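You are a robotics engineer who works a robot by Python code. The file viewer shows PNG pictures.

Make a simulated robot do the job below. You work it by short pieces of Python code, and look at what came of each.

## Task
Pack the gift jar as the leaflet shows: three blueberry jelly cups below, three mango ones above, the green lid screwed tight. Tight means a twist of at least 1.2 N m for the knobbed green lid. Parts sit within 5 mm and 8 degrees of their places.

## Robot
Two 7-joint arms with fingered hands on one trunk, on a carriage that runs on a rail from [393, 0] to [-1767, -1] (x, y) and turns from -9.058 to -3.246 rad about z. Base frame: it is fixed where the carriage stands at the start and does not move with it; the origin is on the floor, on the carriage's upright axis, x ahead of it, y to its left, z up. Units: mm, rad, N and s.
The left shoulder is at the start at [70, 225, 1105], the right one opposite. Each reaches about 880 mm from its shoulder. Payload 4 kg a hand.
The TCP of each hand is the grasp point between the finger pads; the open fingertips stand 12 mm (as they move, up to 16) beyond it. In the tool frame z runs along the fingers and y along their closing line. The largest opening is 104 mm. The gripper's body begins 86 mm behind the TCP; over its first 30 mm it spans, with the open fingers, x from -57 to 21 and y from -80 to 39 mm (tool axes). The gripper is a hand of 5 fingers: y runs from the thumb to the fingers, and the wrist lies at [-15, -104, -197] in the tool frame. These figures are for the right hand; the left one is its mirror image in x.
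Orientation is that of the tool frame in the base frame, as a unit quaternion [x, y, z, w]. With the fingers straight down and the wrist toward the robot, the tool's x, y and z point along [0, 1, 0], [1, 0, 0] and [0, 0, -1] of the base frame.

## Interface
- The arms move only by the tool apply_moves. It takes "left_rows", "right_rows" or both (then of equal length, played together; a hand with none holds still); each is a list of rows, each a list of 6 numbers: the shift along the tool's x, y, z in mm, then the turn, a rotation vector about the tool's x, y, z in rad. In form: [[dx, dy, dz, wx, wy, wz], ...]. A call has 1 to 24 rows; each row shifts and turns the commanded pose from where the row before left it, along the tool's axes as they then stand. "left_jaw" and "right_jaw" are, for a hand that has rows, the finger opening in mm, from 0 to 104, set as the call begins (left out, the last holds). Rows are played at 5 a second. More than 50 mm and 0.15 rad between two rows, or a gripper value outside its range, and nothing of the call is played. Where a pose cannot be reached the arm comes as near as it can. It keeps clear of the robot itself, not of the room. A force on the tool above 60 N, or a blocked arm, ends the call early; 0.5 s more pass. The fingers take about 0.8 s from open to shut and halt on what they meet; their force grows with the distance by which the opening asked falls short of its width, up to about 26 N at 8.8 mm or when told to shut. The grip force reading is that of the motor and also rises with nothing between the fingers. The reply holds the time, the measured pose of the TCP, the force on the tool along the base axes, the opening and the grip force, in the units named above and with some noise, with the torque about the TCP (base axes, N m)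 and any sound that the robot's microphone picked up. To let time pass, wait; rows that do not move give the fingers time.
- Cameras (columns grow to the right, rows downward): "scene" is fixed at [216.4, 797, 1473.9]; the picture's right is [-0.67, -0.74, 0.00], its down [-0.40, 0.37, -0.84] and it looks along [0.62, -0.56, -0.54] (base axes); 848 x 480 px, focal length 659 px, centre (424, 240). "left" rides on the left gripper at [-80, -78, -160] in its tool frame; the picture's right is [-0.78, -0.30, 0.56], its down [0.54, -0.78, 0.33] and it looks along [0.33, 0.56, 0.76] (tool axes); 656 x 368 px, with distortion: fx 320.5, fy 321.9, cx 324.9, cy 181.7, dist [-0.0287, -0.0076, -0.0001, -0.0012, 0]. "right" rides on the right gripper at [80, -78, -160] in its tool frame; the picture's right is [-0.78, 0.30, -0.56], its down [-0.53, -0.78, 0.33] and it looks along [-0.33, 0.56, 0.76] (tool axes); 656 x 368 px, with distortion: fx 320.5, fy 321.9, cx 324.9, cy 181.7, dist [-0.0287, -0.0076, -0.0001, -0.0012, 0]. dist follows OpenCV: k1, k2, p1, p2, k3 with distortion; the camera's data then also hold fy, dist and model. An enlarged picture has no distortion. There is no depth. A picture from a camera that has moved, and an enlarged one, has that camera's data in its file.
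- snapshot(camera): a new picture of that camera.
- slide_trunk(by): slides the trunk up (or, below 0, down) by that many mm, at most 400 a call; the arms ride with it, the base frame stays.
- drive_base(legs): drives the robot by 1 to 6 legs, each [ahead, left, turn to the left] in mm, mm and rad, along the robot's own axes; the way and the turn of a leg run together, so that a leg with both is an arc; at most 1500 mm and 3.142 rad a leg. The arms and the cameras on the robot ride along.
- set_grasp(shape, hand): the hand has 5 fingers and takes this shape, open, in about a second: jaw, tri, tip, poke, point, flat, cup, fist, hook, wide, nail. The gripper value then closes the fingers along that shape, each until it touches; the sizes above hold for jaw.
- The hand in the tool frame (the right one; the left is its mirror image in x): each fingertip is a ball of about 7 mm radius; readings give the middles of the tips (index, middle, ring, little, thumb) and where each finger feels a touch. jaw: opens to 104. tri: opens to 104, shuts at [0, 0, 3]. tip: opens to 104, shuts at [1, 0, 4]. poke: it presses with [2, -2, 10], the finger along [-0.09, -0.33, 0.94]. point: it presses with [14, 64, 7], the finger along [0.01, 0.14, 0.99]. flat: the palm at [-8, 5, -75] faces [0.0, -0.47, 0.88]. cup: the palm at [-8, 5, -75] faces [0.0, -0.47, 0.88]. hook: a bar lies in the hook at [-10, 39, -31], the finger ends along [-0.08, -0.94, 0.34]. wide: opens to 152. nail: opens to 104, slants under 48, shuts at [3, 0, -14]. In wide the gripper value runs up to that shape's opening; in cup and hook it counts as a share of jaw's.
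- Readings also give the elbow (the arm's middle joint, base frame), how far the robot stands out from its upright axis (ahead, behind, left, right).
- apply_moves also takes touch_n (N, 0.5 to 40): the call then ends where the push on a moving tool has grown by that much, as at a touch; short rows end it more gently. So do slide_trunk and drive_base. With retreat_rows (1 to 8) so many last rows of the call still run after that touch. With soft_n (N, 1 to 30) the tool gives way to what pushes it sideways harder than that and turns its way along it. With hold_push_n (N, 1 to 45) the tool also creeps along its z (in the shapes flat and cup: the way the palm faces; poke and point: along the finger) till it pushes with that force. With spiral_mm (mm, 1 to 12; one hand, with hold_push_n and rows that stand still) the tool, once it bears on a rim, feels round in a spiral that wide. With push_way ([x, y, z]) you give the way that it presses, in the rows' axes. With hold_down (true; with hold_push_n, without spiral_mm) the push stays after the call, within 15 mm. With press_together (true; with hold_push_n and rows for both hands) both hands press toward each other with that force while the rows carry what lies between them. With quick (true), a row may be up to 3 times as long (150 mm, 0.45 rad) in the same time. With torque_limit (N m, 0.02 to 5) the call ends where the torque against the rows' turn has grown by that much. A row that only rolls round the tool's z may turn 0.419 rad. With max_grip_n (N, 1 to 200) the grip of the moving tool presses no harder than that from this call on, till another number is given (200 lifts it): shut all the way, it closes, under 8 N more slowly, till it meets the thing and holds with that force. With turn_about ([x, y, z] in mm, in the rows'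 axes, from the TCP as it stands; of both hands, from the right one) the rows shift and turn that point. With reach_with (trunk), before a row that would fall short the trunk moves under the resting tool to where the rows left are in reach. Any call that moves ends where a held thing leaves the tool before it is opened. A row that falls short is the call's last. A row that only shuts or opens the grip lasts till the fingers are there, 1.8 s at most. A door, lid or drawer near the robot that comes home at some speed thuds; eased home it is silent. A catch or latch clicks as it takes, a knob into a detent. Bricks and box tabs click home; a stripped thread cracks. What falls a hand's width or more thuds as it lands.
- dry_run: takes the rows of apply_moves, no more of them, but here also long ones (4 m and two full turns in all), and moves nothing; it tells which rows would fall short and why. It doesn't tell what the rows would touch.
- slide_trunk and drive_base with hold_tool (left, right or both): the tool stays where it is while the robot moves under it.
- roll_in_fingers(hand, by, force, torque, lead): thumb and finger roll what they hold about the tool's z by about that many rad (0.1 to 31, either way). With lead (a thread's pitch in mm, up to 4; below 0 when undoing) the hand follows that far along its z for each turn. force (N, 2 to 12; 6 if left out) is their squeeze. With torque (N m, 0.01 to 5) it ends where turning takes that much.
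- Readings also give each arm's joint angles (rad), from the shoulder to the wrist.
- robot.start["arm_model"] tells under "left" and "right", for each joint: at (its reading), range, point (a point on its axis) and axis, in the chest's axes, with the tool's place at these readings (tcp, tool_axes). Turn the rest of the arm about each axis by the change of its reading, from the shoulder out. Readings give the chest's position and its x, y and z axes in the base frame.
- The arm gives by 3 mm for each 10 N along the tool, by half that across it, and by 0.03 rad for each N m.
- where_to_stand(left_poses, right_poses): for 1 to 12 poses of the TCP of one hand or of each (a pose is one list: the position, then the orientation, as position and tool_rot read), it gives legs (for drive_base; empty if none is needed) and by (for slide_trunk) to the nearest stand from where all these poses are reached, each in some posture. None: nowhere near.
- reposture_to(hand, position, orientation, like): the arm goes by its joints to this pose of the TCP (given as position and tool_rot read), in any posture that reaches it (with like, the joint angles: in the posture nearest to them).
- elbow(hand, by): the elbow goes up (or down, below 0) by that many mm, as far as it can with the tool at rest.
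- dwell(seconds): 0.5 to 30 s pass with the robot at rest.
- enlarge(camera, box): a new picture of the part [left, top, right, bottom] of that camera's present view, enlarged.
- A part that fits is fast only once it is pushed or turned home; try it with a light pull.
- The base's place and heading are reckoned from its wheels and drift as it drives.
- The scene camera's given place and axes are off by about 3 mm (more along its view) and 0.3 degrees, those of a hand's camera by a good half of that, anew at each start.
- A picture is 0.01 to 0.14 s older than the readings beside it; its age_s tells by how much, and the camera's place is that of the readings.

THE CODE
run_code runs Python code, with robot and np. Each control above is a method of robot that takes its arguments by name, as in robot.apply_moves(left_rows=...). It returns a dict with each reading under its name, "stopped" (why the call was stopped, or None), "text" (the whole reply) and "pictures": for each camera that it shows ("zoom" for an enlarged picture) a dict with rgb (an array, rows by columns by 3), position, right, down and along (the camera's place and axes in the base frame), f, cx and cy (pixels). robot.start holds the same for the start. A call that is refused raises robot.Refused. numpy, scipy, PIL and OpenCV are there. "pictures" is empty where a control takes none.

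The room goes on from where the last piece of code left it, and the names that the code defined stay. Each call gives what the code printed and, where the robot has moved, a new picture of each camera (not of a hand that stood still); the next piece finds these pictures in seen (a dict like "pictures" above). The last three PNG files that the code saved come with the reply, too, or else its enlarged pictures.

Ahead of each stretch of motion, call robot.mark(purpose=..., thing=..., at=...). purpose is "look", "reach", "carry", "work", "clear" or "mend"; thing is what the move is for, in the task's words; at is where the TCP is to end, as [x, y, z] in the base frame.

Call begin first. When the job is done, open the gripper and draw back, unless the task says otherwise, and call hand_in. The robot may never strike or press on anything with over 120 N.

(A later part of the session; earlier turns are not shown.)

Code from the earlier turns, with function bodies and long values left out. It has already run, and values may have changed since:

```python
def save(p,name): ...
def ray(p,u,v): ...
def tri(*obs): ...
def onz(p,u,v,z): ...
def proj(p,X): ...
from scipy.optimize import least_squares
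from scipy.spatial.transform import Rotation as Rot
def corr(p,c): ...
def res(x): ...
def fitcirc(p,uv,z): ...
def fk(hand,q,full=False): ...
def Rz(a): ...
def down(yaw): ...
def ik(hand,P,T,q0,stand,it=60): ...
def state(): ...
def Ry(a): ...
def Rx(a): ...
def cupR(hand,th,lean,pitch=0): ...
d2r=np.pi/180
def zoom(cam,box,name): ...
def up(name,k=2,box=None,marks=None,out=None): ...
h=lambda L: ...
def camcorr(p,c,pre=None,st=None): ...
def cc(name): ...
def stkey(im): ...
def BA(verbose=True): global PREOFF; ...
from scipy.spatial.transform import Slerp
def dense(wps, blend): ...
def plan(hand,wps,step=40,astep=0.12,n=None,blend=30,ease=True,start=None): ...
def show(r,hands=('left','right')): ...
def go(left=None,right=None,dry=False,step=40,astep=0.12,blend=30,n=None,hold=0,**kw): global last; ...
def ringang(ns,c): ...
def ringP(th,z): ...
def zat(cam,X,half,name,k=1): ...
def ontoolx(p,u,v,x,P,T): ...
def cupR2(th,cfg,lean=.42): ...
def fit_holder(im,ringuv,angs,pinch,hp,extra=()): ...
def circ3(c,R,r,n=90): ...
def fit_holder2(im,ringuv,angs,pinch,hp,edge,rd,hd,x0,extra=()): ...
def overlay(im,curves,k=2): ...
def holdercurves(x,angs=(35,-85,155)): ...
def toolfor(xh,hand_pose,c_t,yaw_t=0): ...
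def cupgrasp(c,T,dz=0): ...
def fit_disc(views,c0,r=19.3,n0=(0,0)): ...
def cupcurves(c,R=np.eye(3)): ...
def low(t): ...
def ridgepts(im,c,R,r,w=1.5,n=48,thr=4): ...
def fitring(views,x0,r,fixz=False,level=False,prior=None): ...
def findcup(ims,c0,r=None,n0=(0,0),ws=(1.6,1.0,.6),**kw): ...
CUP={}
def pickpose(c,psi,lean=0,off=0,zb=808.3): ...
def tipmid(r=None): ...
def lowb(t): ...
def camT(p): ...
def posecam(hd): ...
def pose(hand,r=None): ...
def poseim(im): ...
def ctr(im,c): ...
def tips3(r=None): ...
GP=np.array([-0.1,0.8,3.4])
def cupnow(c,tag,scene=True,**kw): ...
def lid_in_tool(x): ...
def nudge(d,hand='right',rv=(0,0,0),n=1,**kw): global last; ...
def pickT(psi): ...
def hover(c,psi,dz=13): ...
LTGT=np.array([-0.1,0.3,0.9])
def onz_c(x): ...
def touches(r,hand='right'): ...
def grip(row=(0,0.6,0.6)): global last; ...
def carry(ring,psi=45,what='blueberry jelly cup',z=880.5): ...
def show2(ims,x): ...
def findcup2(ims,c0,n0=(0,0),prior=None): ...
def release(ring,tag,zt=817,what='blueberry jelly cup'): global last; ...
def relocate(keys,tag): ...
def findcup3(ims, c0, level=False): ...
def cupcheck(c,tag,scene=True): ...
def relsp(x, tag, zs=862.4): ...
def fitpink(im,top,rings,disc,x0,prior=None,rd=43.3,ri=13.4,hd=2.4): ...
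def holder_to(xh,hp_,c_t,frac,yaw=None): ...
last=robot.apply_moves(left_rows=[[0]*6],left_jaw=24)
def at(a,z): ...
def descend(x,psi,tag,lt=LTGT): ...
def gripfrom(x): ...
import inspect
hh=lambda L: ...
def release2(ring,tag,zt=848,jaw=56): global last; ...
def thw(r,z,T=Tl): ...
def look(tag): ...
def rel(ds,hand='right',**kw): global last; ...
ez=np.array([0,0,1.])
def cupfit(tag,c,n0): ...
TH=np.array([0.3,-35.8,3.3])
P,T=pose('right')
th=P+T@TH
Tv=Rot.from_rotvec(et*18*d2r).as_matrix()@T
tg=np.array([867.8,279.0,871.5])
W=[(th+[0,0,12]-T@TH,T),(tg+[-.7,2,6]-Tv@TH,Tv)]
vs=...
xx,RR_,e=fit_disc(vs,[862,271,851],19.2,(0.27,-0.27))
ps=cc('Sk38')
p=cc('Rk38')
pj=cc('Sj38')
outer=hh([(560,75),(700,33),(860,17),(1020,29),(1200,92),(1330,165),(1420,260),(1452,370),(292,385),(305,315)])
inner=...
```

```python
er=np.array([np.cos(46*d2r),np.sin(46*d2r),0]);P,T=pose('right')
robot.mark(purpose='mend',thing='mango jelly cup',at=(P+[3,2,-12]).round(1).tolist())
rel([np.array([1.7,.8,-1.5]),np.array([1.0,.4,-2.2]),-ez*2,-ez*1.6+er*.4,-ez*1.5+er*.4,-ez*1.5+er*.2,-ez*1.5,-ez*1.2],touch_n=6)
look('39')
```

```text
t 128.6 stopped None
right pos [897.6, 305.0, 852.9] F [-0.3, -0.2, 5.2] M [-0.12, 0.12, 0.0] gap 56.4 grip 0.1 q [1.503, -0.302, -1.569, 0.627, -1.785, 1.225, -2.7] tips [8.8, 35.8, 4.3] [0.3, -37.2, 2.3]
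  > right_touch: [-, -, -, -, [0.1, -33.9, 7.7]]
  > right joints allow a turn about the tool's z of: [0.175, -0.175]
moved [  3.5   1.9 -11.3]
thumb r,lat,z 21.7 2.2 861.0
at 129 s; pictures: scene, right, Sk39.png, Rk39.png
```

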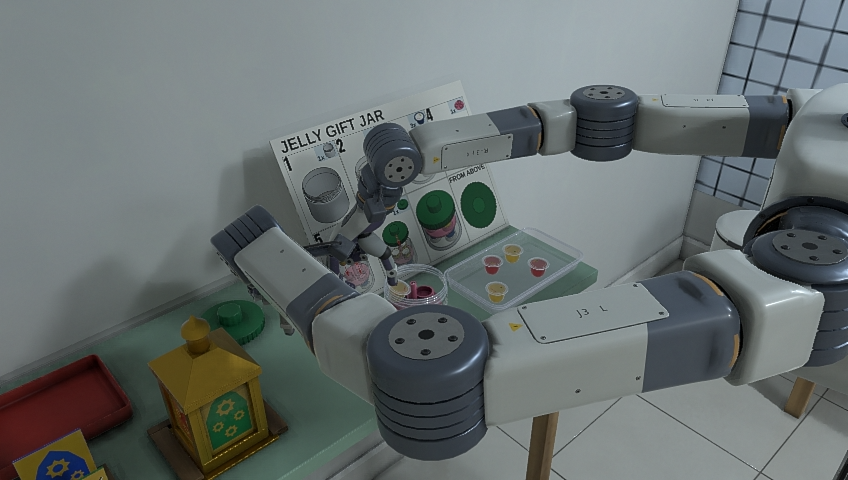

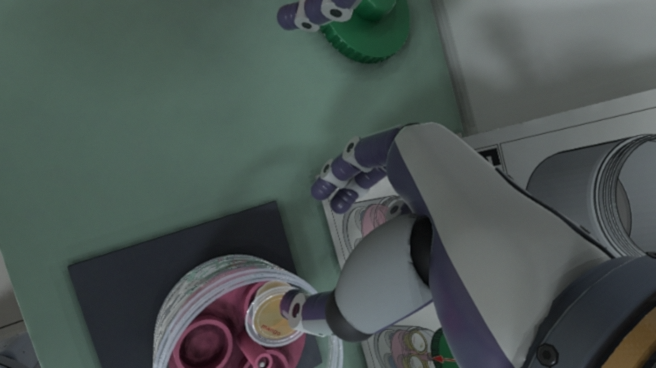

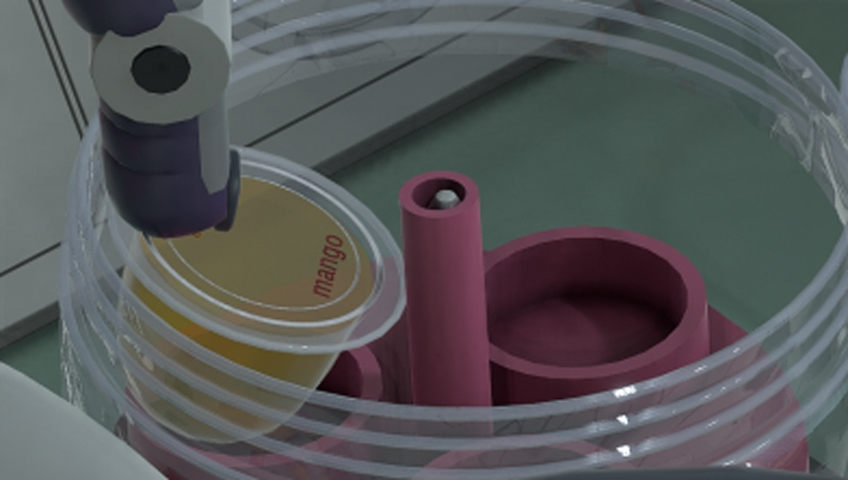

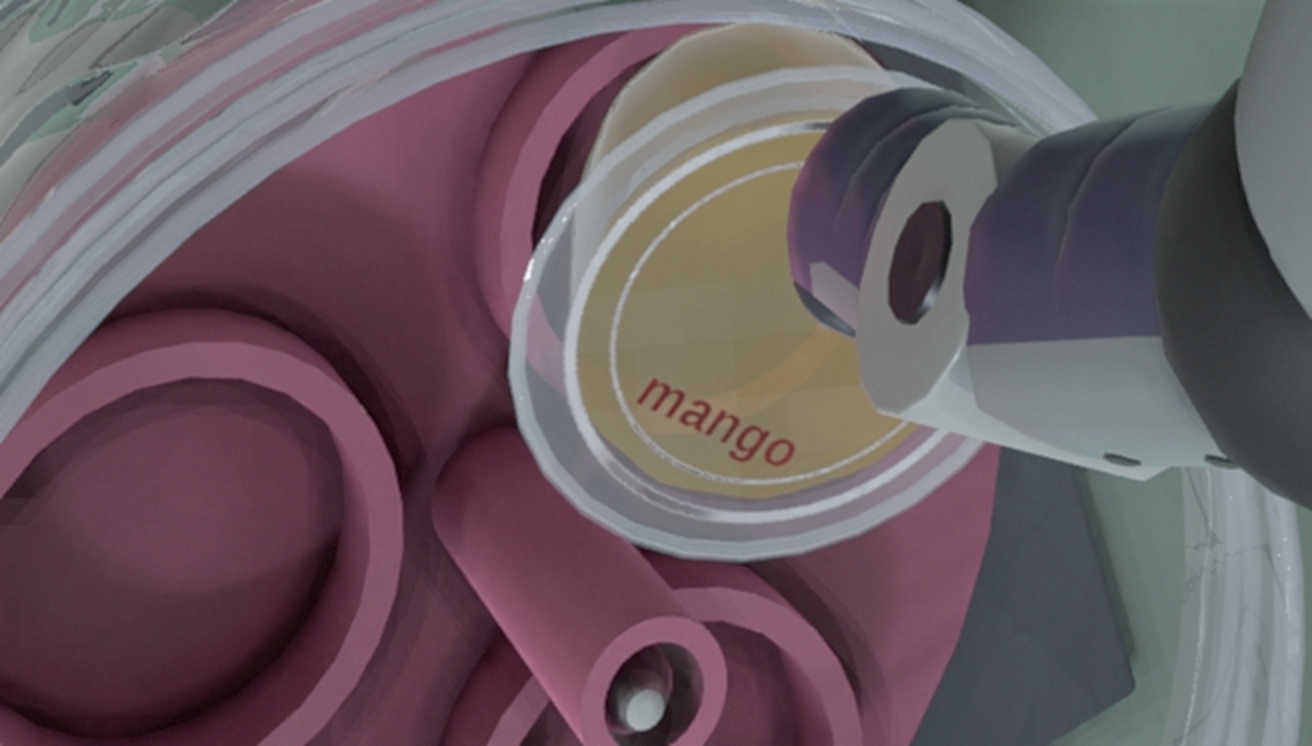

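```python
vs=[('Rk39',np.array([(510,360),(530,265),(575,190),(650,122),(740,80),(830,66),(900,72),(975,450),(880,522),(760,562),(660,555),(580,515),(527,450)],float)/2),
    ('Sk39',np.array([(112,240),(140,280),(195,320),(260,345),(330,351),(385,332),(406,290),(390,235),(345,186),(290,157),(250,147)],float))]
xx,RR_,e=fit_disc(vs,[863,271,851],19.2,(0.24,-0.24));print(xx[:3].round(1),(xx[3:]/d2r).round(1),e)
x2=cupfit('39',xx[:3]+1.3*RR_[:,2],xx[3:])
ps=cc('Sk39');p=cc('Rk39');print('tube',tri((p,653/2,692/2),(ps,439,195)),onz(ps,439,195,861.8))
print('a',fitcirc(p,hh([(700,25),(630,45),(560,95),(517,160),(500,240),(503,300)]),830.5))
print('b',fitcirc(p,hh([(10,465),(70,385),(150,347),(240,341),(330,380),(385,450),(403,530),(380,630),(300,720)]),830.5))
print('thumb in scene',proj(ps,tips3()[2]),[onz(ps,163,178,z).round(1) for z in(860,862,864)])
zat('left',[855,262,835],70,'Lk39',2);zat('scene',[860,267,845],22,'Sz39',2)
```

```text
[863.6 272.1 851.7] [ 14.  -12.9] 0.43392237202753026
[863.4 271.9 852.5] 0.28 [36, 39, 35, 36] tilt 19.3 az 48.6 bottom [869.2 278.4 827.5]
top [875.6 285.9 857.6] low [851.8 258.5 844.9] thumb [871.5 280.1 861. ]
tube (array([846.2, 258.5, 861.9]), [0.1, 0.1]) [846.2675 258.221  861.8   ]
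a (array([863. , 273.5]), np.float64(14.5), np.float64(0.13))
b (array([823.3, 266.7]), np.float64(14.8), np.float64(0.58))
thumb in scene [[164.6393 180.9934]] [array([873.1, 279. , 860. ]), array([871. , 280.7, 862. ]), array([868.9, 282.4, 864. ])]
at 129 s; pictures: Lk39.png, Sz39.png
```

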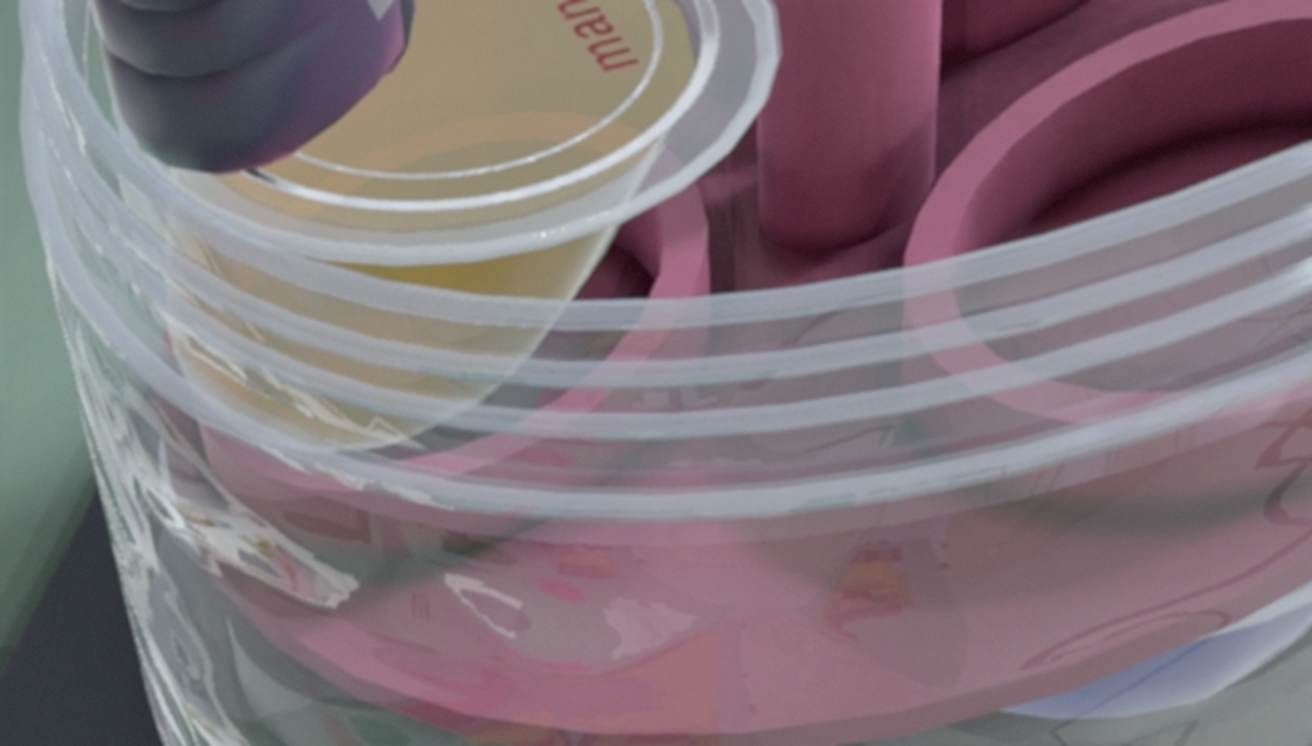

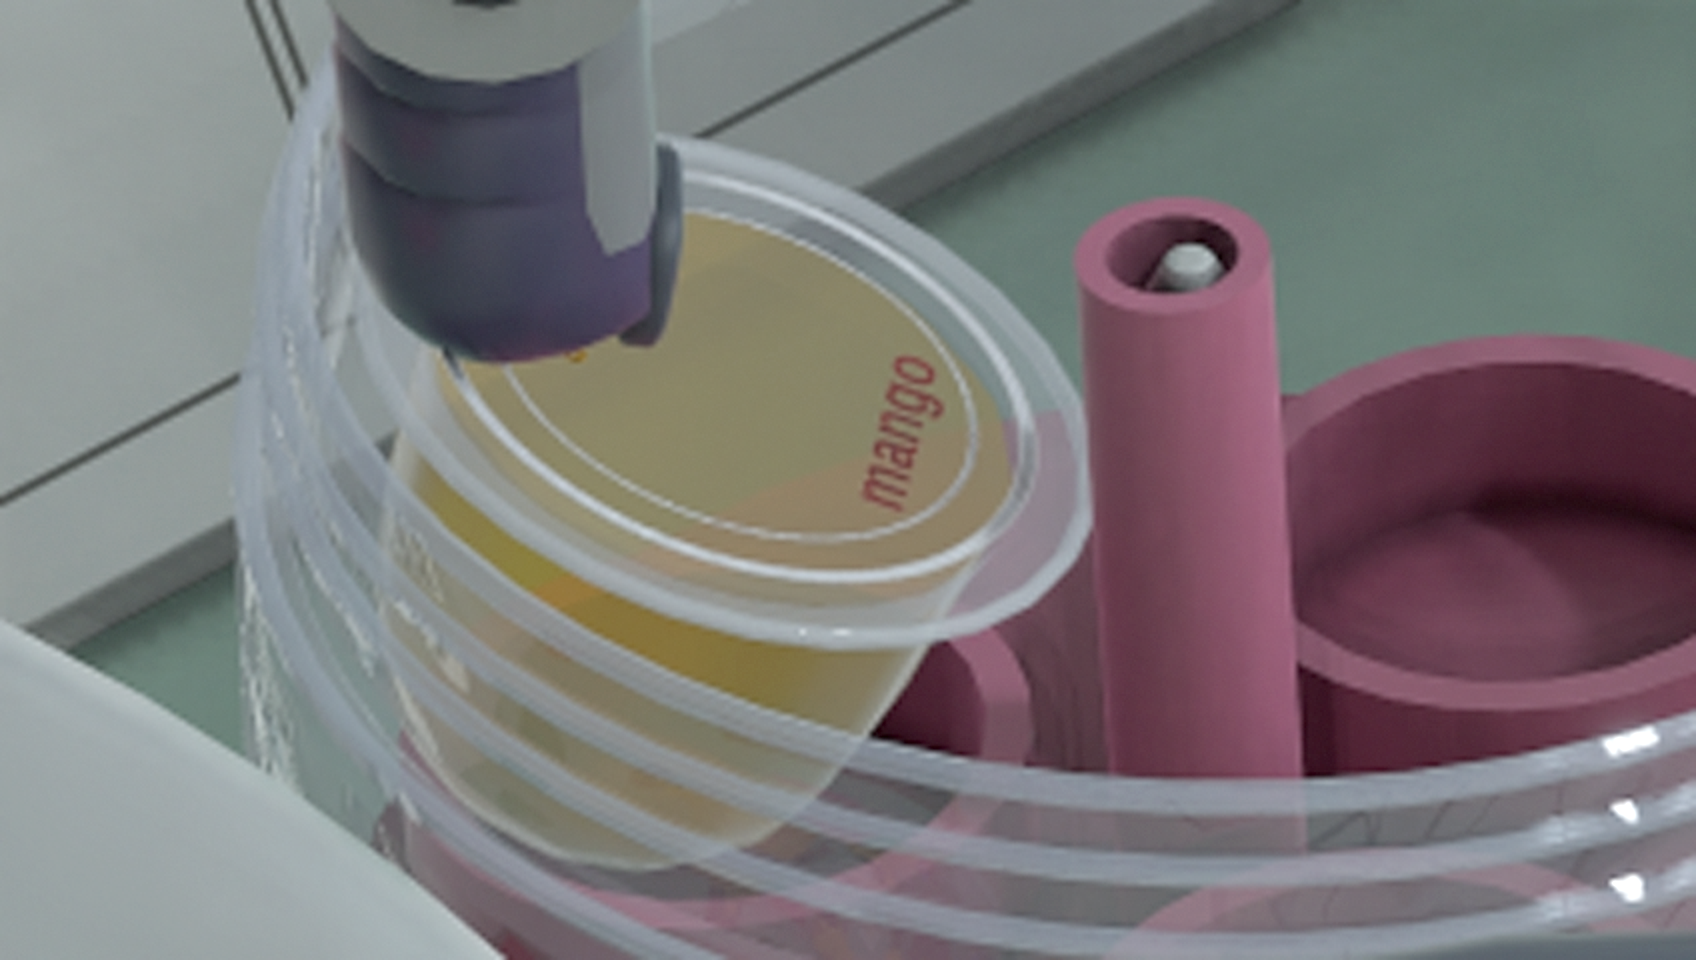

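```python
er=np.array([np.cos(48*d2r),np.sin(48*d2r),0]);P,T=pose('right')
robot.mark(purpose='mend',thing='mango jelly cup',at=(P+er*4-ez*3).round(1).tolist())
rel([er*1.2,er*1.2,er*1.2-ez*.3,er*.6-ez*1.2,-ez*1.4,-ez*1.2],touch_n=7)
look('40')
```

```text
t 130.5 stopped None
right pos [901.7, 306.9, 847.0] F [0.5, 0.0, 0.9] M [-0.01, 0.03, -0.01] gap 53.7 grip 0.1 q [1.492, -0.325, -1.571, 0.581, -1.785, 1.213, -2.721] tips [8.8, 35.8, 4.3] [0.2, -34.3, 2.2]
  > right_touch: [-, -, -, -, [-0.9, -28.8, 4.7]]
  > right joints allow a turn about the tool's z of: [0.175, -0.175]
moved [ 3.9  3.3 -5.1]
thumb r,lat,z 29.6 0.3 855.1
at 130 s; pictures: scene, right, Sk40.png, Rk40.png
```

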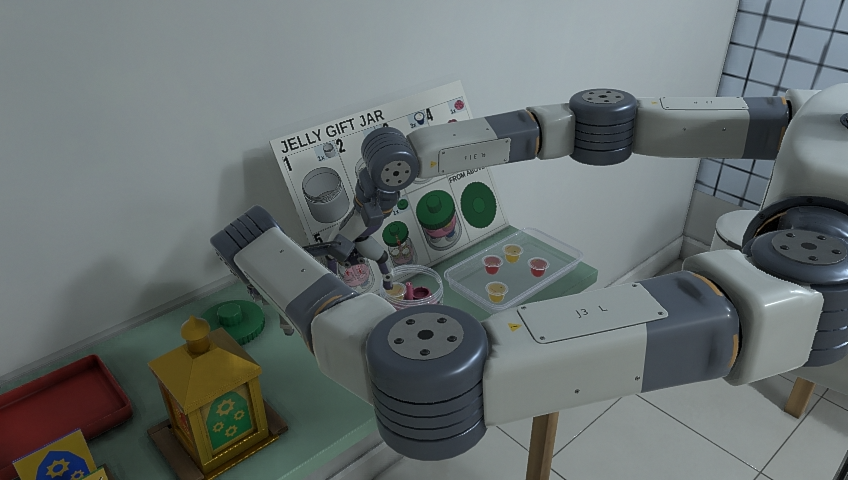

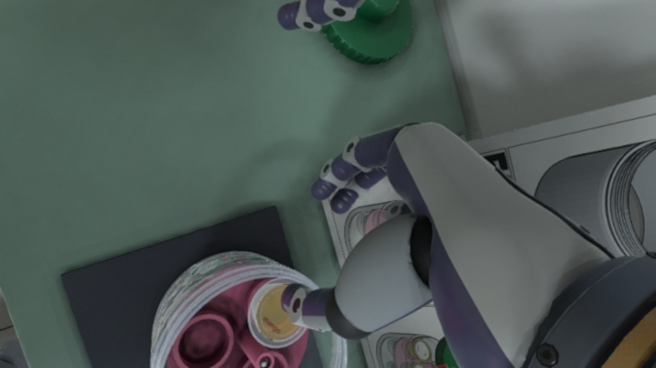

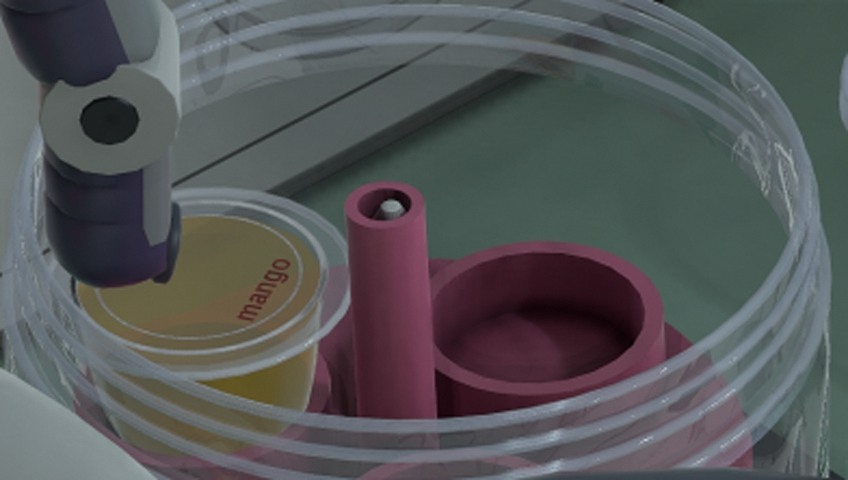

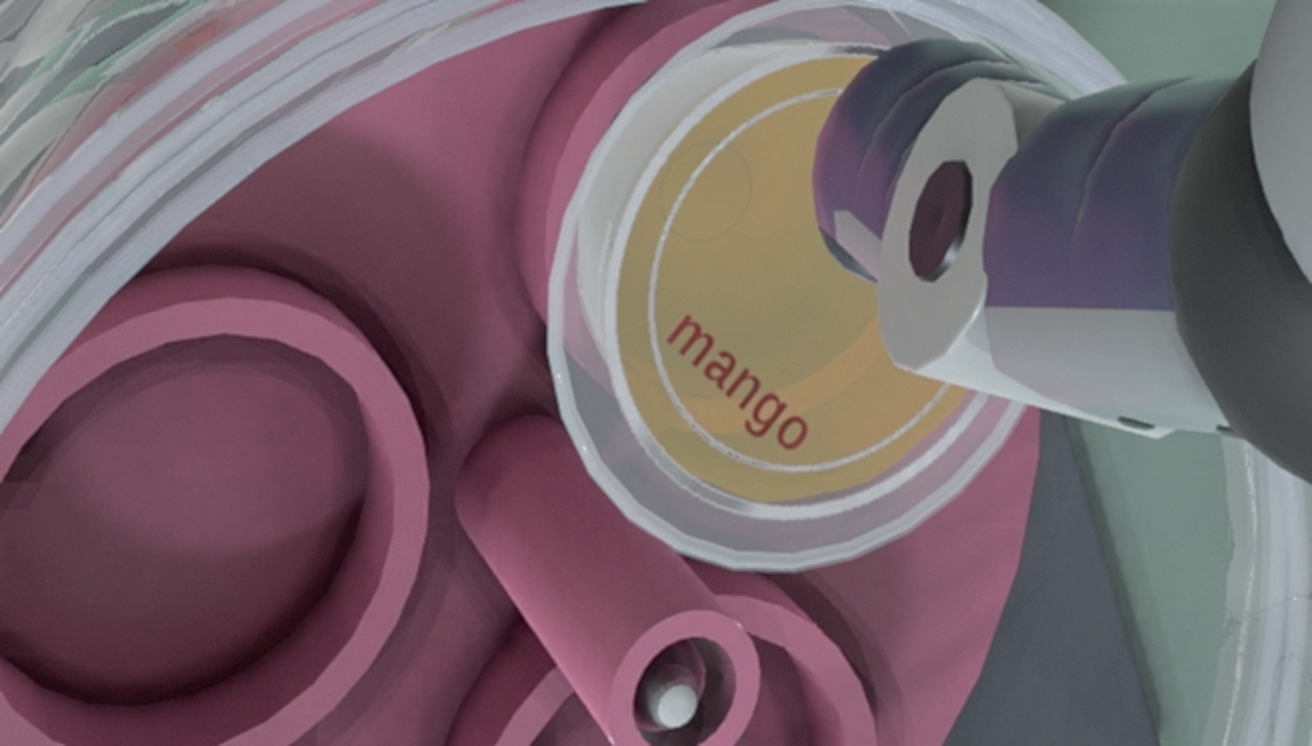

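```python
x2=cupfit('40',[868.5,279.5,848],(0,0));x2=cupfit('40',x2[:3],x2[3:])
ps=cc('Sk40');p=cc('Rk40');print('tube',tri((p,683/2,688/2),(ps,385,205)),onz(ps,385,205,861.8))
print('b',fitcirc(p,hh([(10,405),(80,338),(160,305),(240,297),(330,325),(400,390),(428,470),(415,570),(340,690)]),830.5))
print('c',fitcirc(ps,[(545,242),(610,254),(650,283),(664,320),(640,364),(560,394),(480,383),(440,353),(455,263)],830.5))
zat('left',[850,262,810],110,'Lj40',2);zat('scene',[850,262,850],45,'Sj40');show2(['Rk40','Sk40'],x2)
```

```text
[869.3 277.4 846.6] 0.21 [38, 31, 36, 31] tilt 2.9 az -129.6 bottom [868.4 276.4 820.1]
top [856.9 262.7 846.3] low [881.6 292.1 844.3] thumb [877.6 285.1 855.1]
[869.3 277.4 846.6] 0.21 [38, 31, 36, 32] tilt 2.9 az -129.9 bottom [868.4 276.4 820.1]
top [856.9 262.7 846.3] low [881.6 292.1 844.3] thumb [877.6 285.1 855.1]
tube (array([850.3, 263.6, 860.6]), [0.2, 0.2]) [849.1091 264.3368 861.8   ]
b (array([826.9, 274. ]), np.float64(15.8), np.float64(0.26))
c (array([850.7, 237.8]), np.float64(15.2), np.float64(0.69))
at 130 s; pictures: Lj40.png, Sj40.png, ov.png
```

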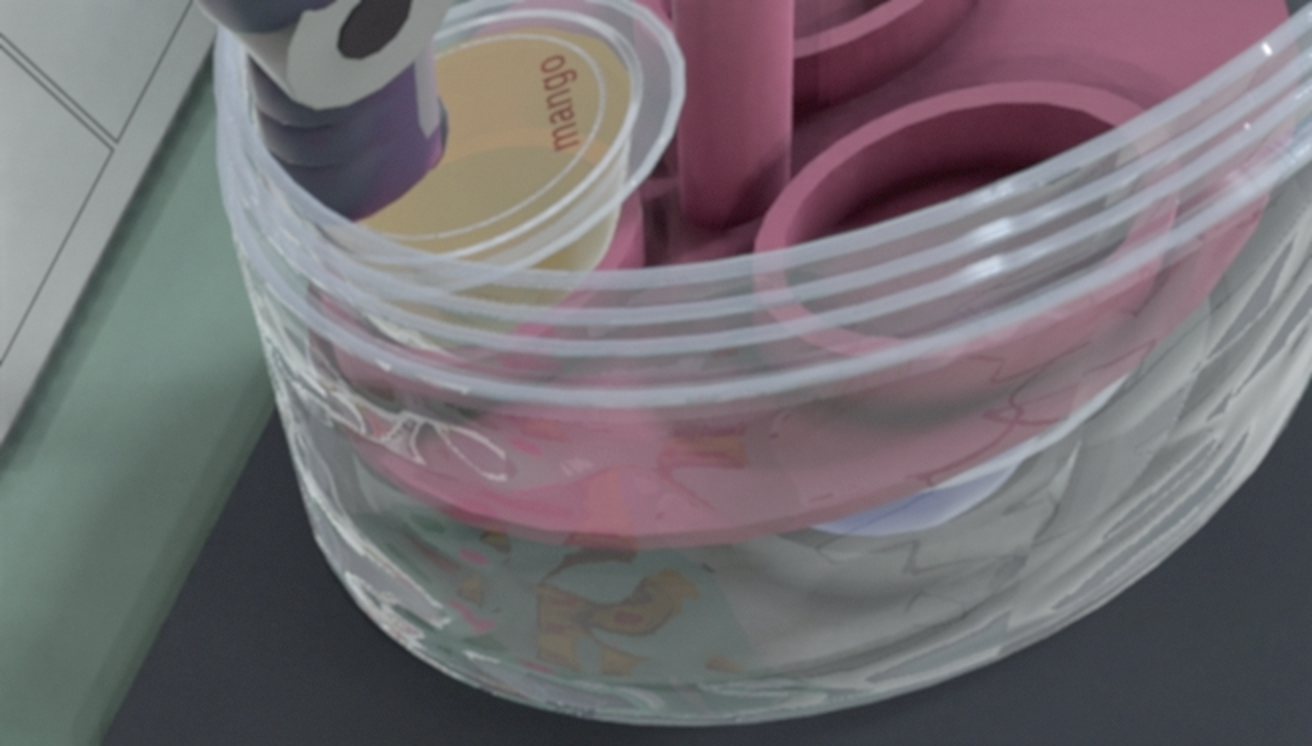

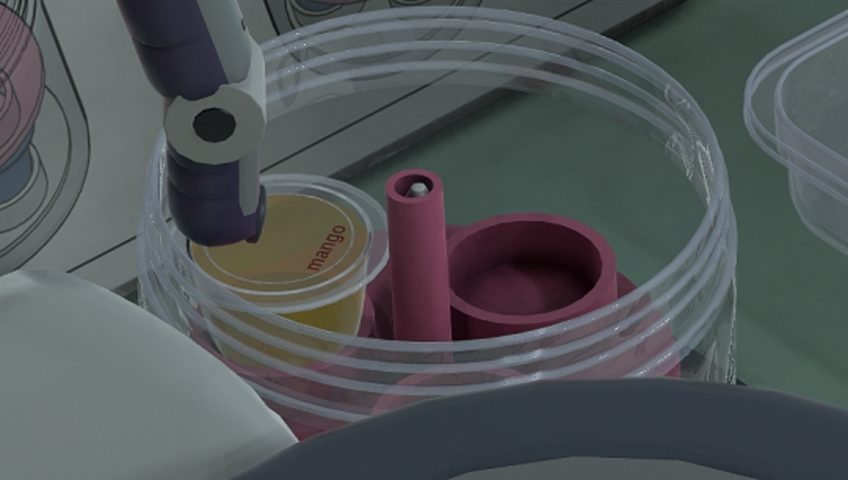

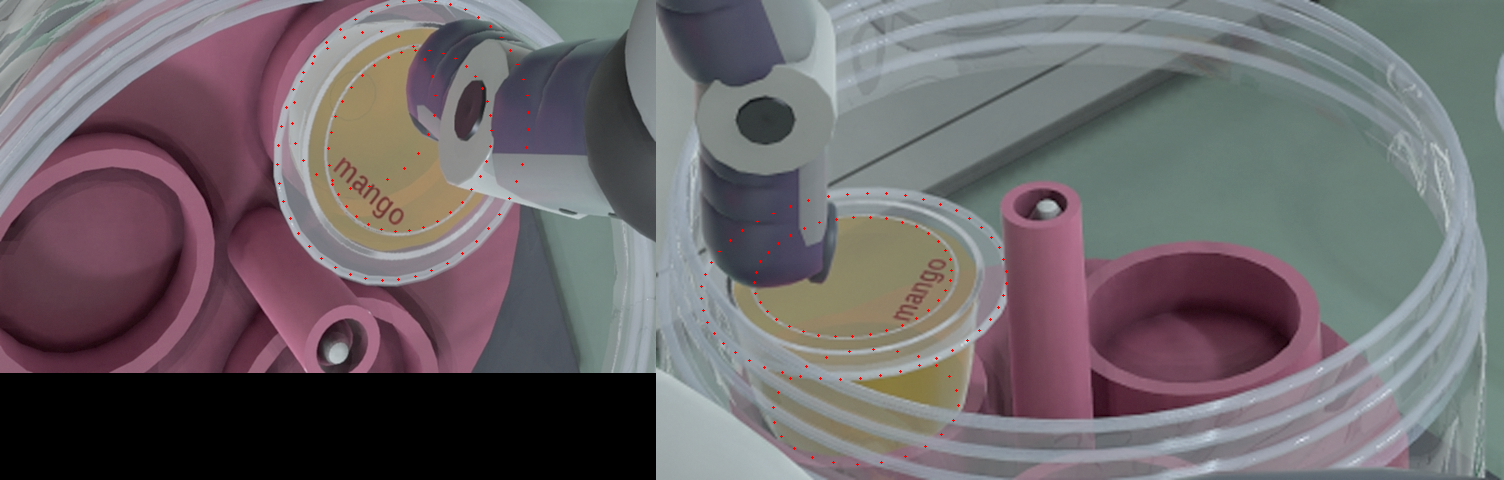

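```python
for k in ('m2','m1','r1','r2'):
    zat('scene',np.r_[CUP[k][:2],806],30,'S'+k)
    x,R,e,n_=findcup3(['S'+k],np.r_[CUP[k][:2],811.6])
    x,R,e,n_=findcup(['S'+k],np.r_[onz(cc('S'+k),*proj(cc('S'+k),x[:3])[0],811.6)],r=12.2,ws=(1.5,.8),fixz=True,level=True);print(k,CUP[k].round(1),x[:3].round(1),e,n_);CUP[k]=x[:3]
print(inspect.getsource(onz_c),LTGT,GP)
zoom('scene',[440,222,590,312],'Stray')
```

```text
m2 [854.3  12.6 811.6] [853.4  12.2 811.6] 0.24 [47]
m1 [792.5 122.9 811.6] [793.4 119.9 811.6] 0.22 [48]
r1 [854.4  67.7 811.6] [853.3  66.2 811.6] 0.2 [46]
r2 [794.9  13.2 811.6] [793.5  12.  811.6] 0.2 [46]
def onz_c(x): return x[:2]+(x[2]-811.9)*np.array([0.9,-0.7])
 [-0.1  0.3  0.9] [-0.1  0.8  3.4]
at 130 s; pictures: Sr1.png, Sr2.png, Stray.png
```

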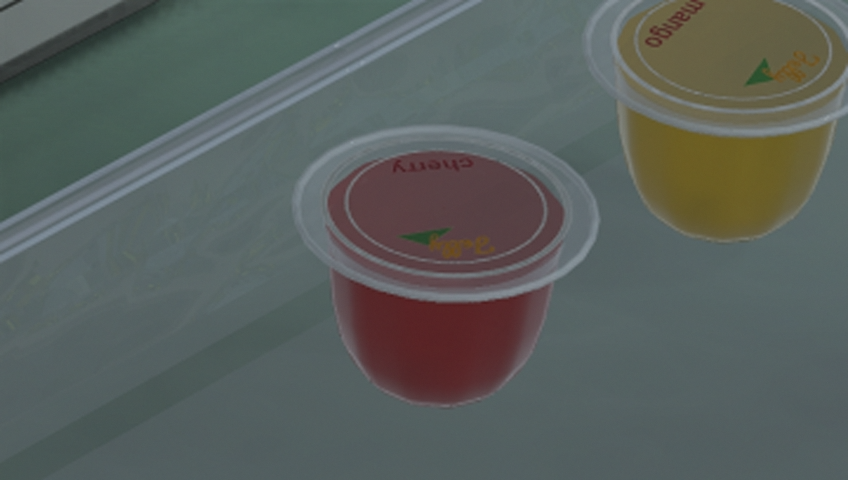

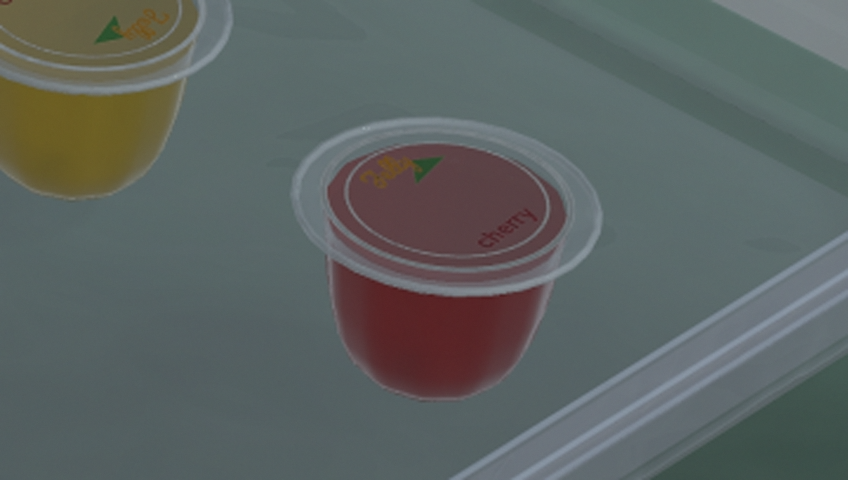

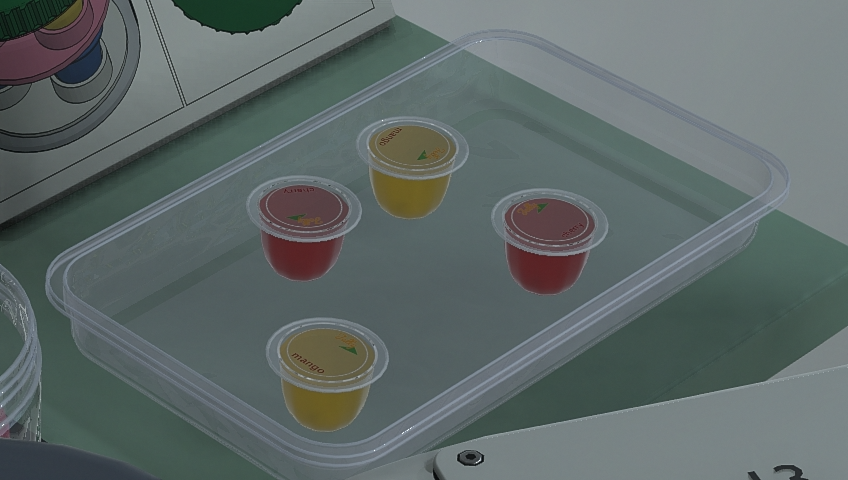

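```python
P,T=pose('right');g=hover(CUP['m1'],39)
Tm=Slerp([0,1],Rot.from_matrix([T,g[1]]))(.6).as_matrix()
robot.mark(purpose='reach',thing='mango jelly cup',at=g[0].round(1).tolist())
W=[(P-er*3.5+[0,0,22],T),(np.array([880,272,897.]),Tm),(np.array([825,170,893.]),g[1]),(g[0]+[0,0,22],g[1]),g]
go(right=W,step=30,blend=9,dry=True)
rows=plan('right',W,30,0.12,blend=9);print(np.array(rows).round(2))
```

```text
11 every row is in reach
right fingertips at the last pose, as now bent (base frame): [[813.0, 149.0, 822.0], [823.0, 136.0, 822.0], [801.0, 95.0, 881.0], [807.0, 85.0, 887.0], [765.0, 98.0, 822.0]]
[[ -0.66  -7.86 -15.24  -0.     0.     0.  ]
 [ -5.69 -23.95 -12.63  -0.1    0.01   0.02]
 [ -7.64 -25.39  -8.37  -0.1    0.01   0.02]
 [-10.42 -26.41   3.59  -0.03   0.     0.01]
 [-10.6  -26.43   2.94  -0.03   0.     0.01]
 [-10.75 -26.45   2.07  -0.03   0.     0.01]
 [-10.42 -26.04   4.01  -0.03   0.     0.  ]
 [ -7.31 -22.19  16.52  -0.     0.     0.  ]
 [ -7.21 -22.03  16.81   0.     0.     0.  ]
 [ -3.43 -10.68  18.53   0.     0.     0.  ]
 [  0.    -0.23  11.45   0.    -0.     0.  ]]
at 130 s; pictures: scene
```

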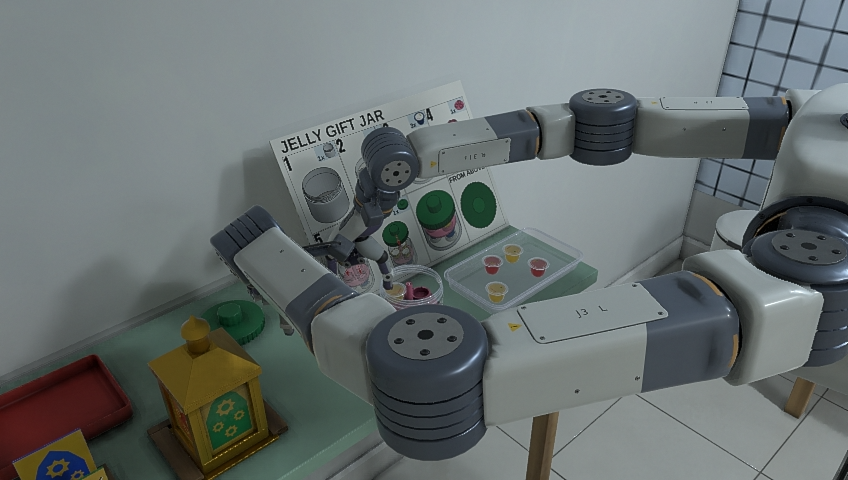

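```python
JC=np.array([848.3,262.3])
def tippath(hand,rows,tips,J=None):
    J=JC if J is None else J;P,T=pose(hand)
    for r_ in rows:
        P=P+T@np.array(r_[:3]);T=T@Rot.from_rotvec(r_[3:]).as_matrix()
        print(P.round(0),[(round(np.linalg.norm((P+T@t)[:2]-J)),round((P+T@t)[2])) for t in tips])
W=[(P-er*3.5+[0,0,28],T),(np.array([884,278,897.]),Tm),(np.array([822,165,893.]),g[1]),(g[0]+[0,0,22],g[1]),g]
tips=[np.array(last['right_fingertips'][i]) for i in (0,1,4)]
rows=plan('right',W,28,0.12,blend=8);tippath('right',rows,tips)
go(right=W,step=28,blend=8)
x,R=cupcheck(CUP['m1'],'41')
```

```text
[901. 306. 863.] [(102, 848), (101, 849), (35, 871)]
[894. 295. 883.] [(90, 871), (90, 871), (23, 889)]
[884. 278. 896.] [(73, 887), (74, 888), (11, 897)]
[871. 255. 896.] [(49, 889), (55, 889), (30, 897)]
[858. 231. 895.] [(32, 889), (45, 889), (56, 895)]
[845. 208. 895.] [(32, 889), (49, 889), (82, 893)]
[832. 184. 894.] [(49, 889), (65, 890), (108, 892)]
[820. 161. 889.] [(72, 886), (85, 886), (134, 886)]
[808. 144. 872.] [(91, 869), (103, 869), (155, 869)]
[797. 127. 855.] [(110, 851), (122, 851), (175, 852)]
[793. 119. 836.] [(118, 833), (129, 833), (184, 834)]
[793. 119. 826.] [(118, 822), (129, 822), (184, 823)]
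t 133.4 stopped None
right pos [788.9, 120.8, 822.9] F [0.0, -1.0, -0.1] M [0.04, 0.01, -0.01] gap 55.0 grip 0.2 q [1.477, 0.471, -1.761, 2.054, -2.405, 1.182, -1.801] tips [8.8, 35.8, 4.3] [-0.1, -35.0, 3.0]
  > right joints allow a turn about the tool's z of: [5.236, -0.698]
right miss [-1.2  2.2 -1.4] [ 0.003  0.007 -0.003]
cup [794.4 119.4 811.3] tilt [ 0.3 -0.2] 0.34 [48, 48, 46, 47] tips z [820.6 820.7 820.7] lid in tool [-3.7  0.7 12.9]
at 133 s; pictures: scene, right, Rc41.png, Sc41.png
```

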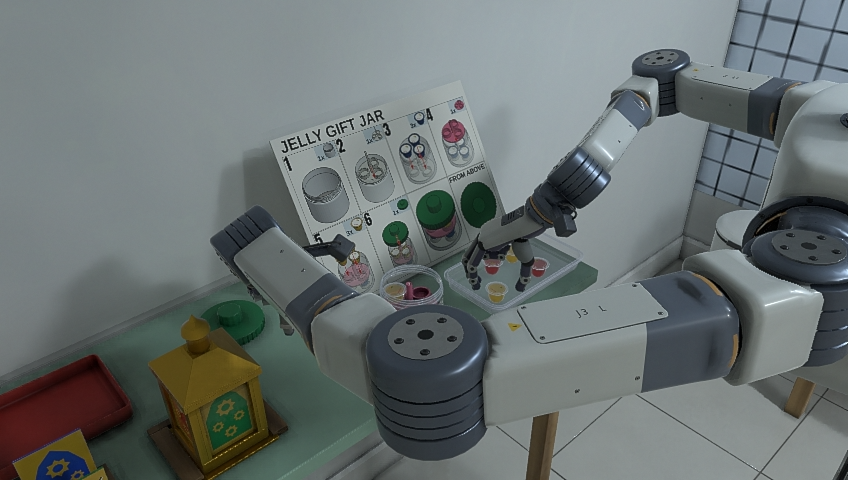

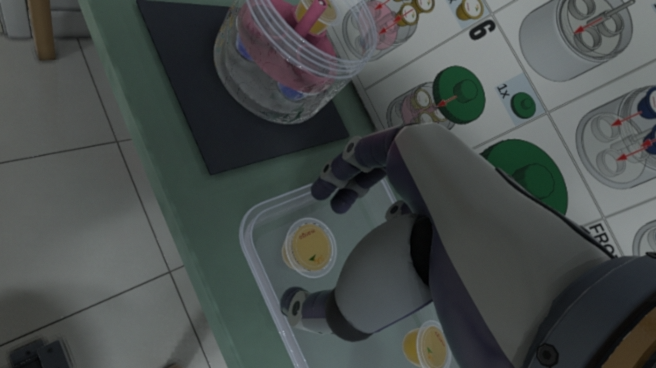

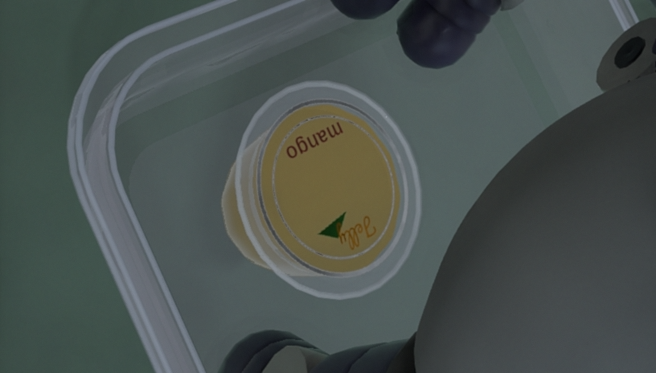

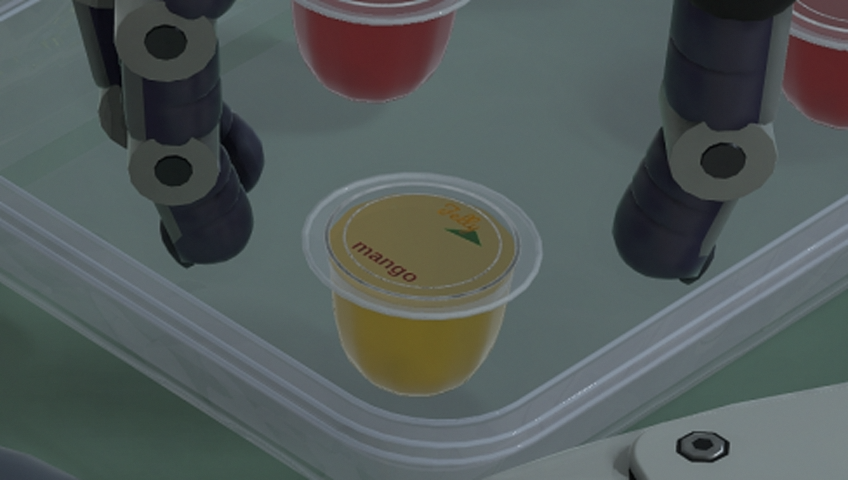

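```python
zat('right',[*JC,822],105,'Rj41',2);zat('scene',[*JC,850],45,'Sj41',2)
xm=x.copy()
```

```text
at 133 s; pictures: Rj41.png, Sj41.png
```

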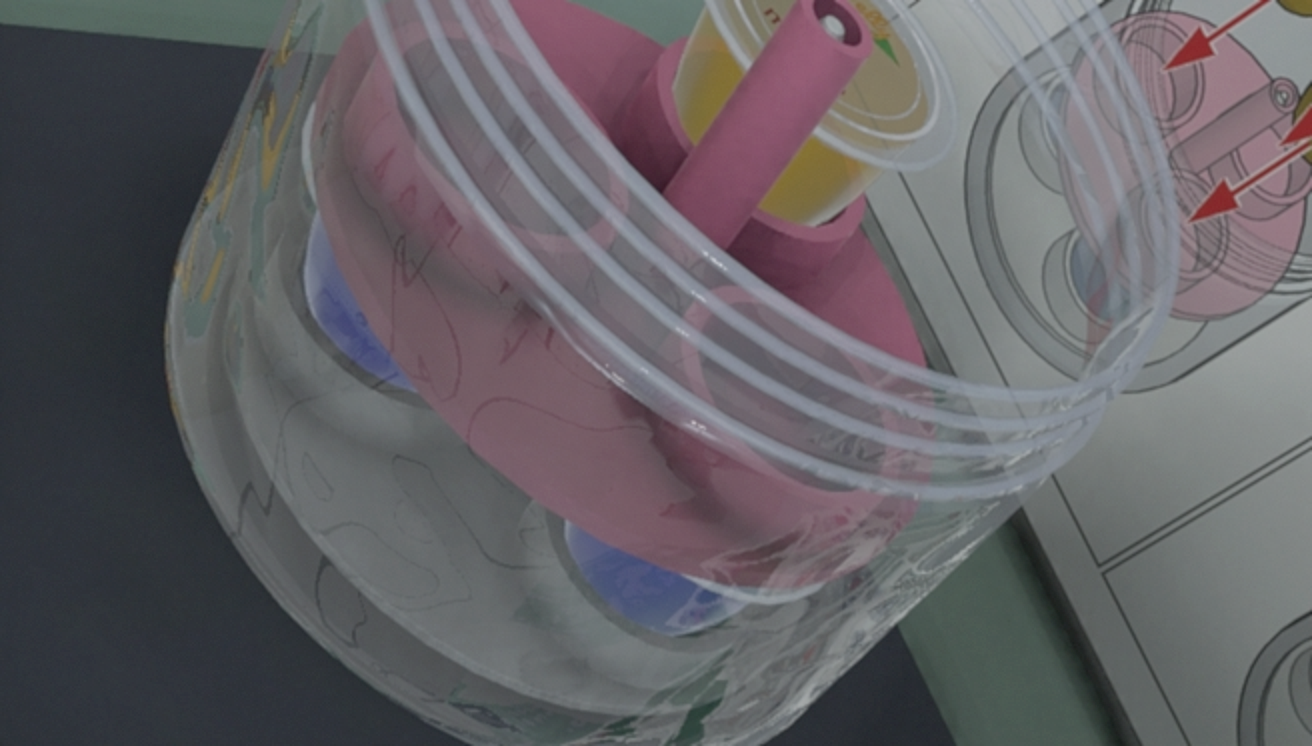

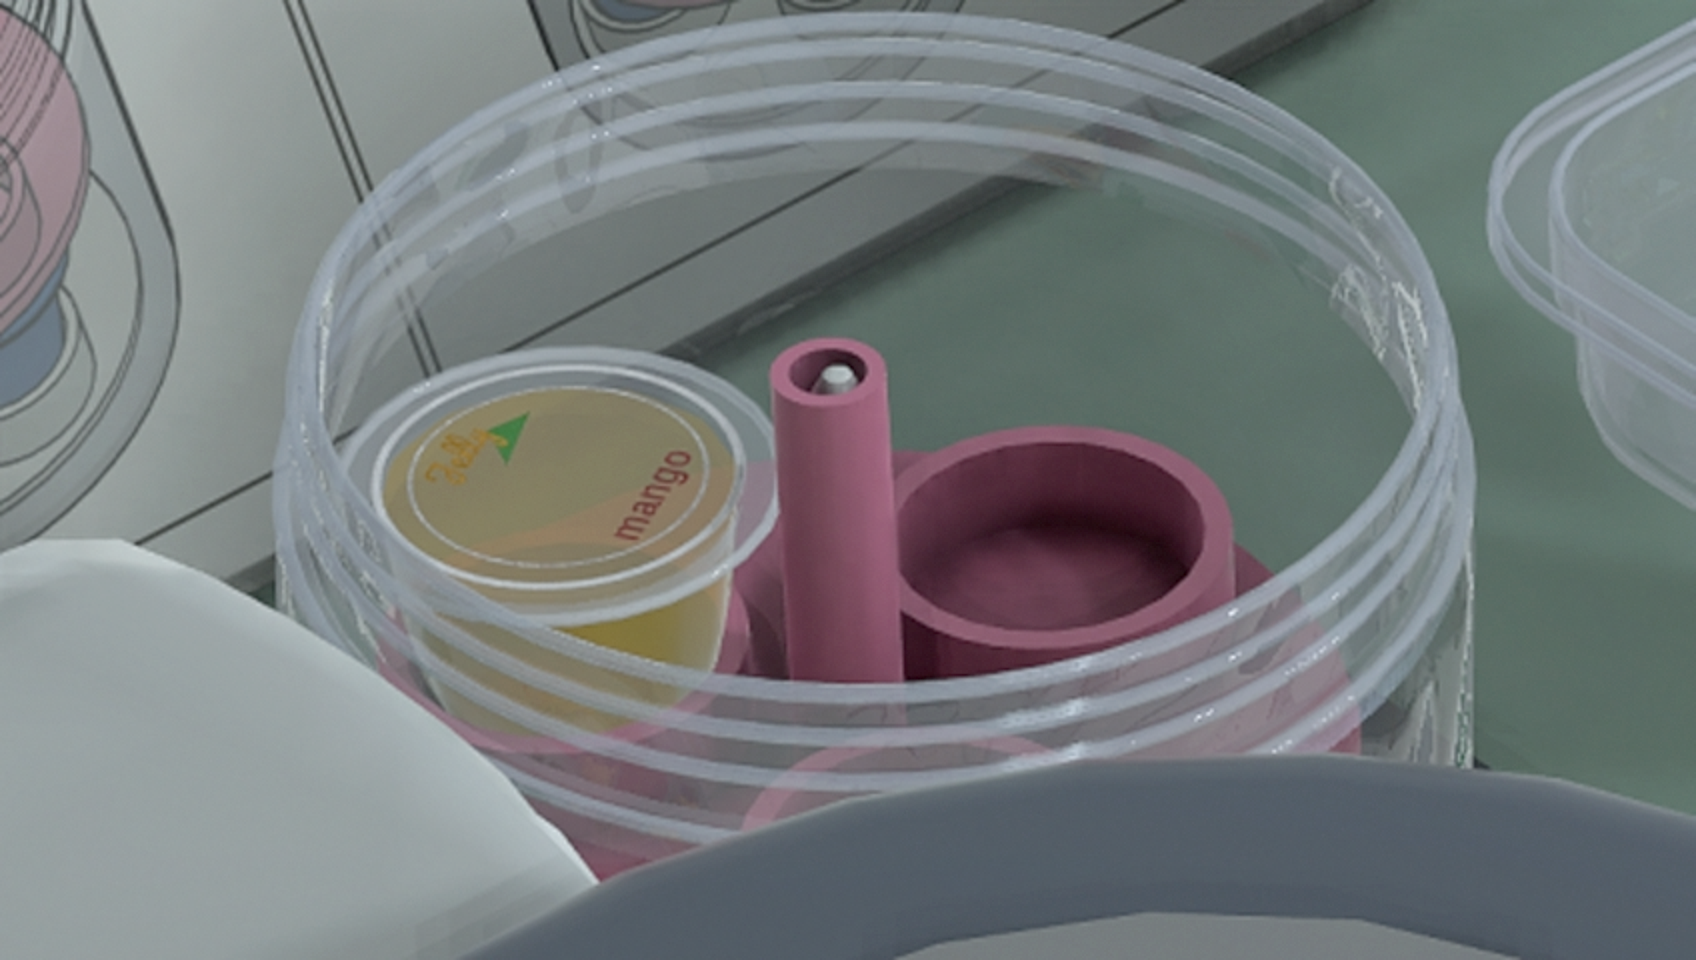

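```python
p=cc('Rj41');pj=cc('Sj41')
def fitr(p,uv,z,r,c0):
    Pp=np.array([onz(p,u,v,z)[:2] for u,v in uv]);s=least_squares(lambda c:np.linalg.norm(Pp-c,axis=1)-r,c0);return s.x.round(1),np.abs(s.fun).max().round(2)
tb=tri((p,842/2,15/2),(pj,829/2,371/2));print('tube',tb)
for z in (799,800,801):
    b=fitr(p,hh([(306,285),(316,320),(350,358),(390,385),(410,390)]),z,12.6,[825,273]);c=fitr(p,hh([(566,527),(575,565),(610,605),(660,633),(690,634)]),z,12.6,[849,238])
    d=c[0]-b[0];print(z,'white b,c',b,c,'len',np.linalg.norm(d).round(1),'-> a bearing',(np.degrees(np.arctan2(d[1],d[0]))+90).round(1))
for z in (830.5,831.5):
    b=fitr(p,hh([(395,75),(410,150),(460,205),(520,245),(580,253),(620,225)]),z,16,[825,273]);c=fitr(p,hh([(735,285),(695,305),(680,350),(700,410)]),z,16,[849,238])
    d=c[0]-b[0];print(z,'pink b,c',b,c,'len',np.linalg.norm(d).round(1),'-> a bearing',(np.degrees(np.arctan2(d[1],d[0]))+90).round(1))
print('scene c',fitr(pj,hh([(1060,426),(1150,442),(1210,480),(1233,530),(1200,590),(1120,632),(1030,646),(950,634),(905,600),(915,462),(980,435)]),831,16,[849,238]))
print('scene b',fitr(pj,hh([(745,820),(790,775),(860,748),(930,738),(1000,741),(1045,752)]),831,16,[825,273]))
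xa,R_,e,n_=findcup2(['Sj41','Rj41'],[869.3,277.4,846.6]);print(xa[:3].round(1),(xa[3:]/d2r).round(1),e,n_)
outer=hh([(560,72),(700,29),(860,12),(1020,25),(1200,88),(1330,163),(1420,260),(1453,370),(290,385),(305,305),(420,150)])
inner=hh([(620,657),(740,679),(860,684),(1000,674),(1140,638),(1280,572),(1380,478),(1415,410),(480,605),(400,545),(335,450)])
print(fitcirc(pj,outer,864.6),fitcirc(pj,inner,864.6))
```

```text
tube (array([849.2, 264.6, 863. ]), [0.8, 0.8])
799 white b,c (array([828.4, 276.9]), np.float64(0.22)) (array([849.3, 239.7]), np.float64(0.26)) len 42.7 -> a bearing 29.3
800 white b,c (array([827.7, 276.1]), np.float64(0.23)) (array([848.5, 239.1]), np.float64(0.27)) len 42.4 -> a bearing 29.3
801 white b,c (array([827. , 275.4]), np.float64(0.23)) (array([847.6, 238.6]), np.float64(0.28)) len 42.2 -> a bearing 29.2
830.5 pink b,c (array([829.6, 276. ]), np.float64(1.23)) (array([852.9, 240.1]), np.float64(0.15)) len 42.8 -> a bearing 33.0
831.5 pink b,c (array([828.7, 275.2]), np.float64(1.29)) (array([851.9, 239.4]), np.float64(0.14)) len 42.7 -> a bearing 32.9
scene c (array([850.9, 238.8]), np.float64(1.02))
scene b (array([824.7, 274.8]), np.float64(0.46))
[869.5 277.3 846.5] [-2.   1.6] 0.15 [48, 39, 15, 4]
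(array([846.9, 262.2]), np.float64(47.4), np.float64(1.35)) (array([847.4, 261.7]), np.float64(46.0), np.float64(0.58))
at 133 s; pictures: none, as the robot has not moved
```

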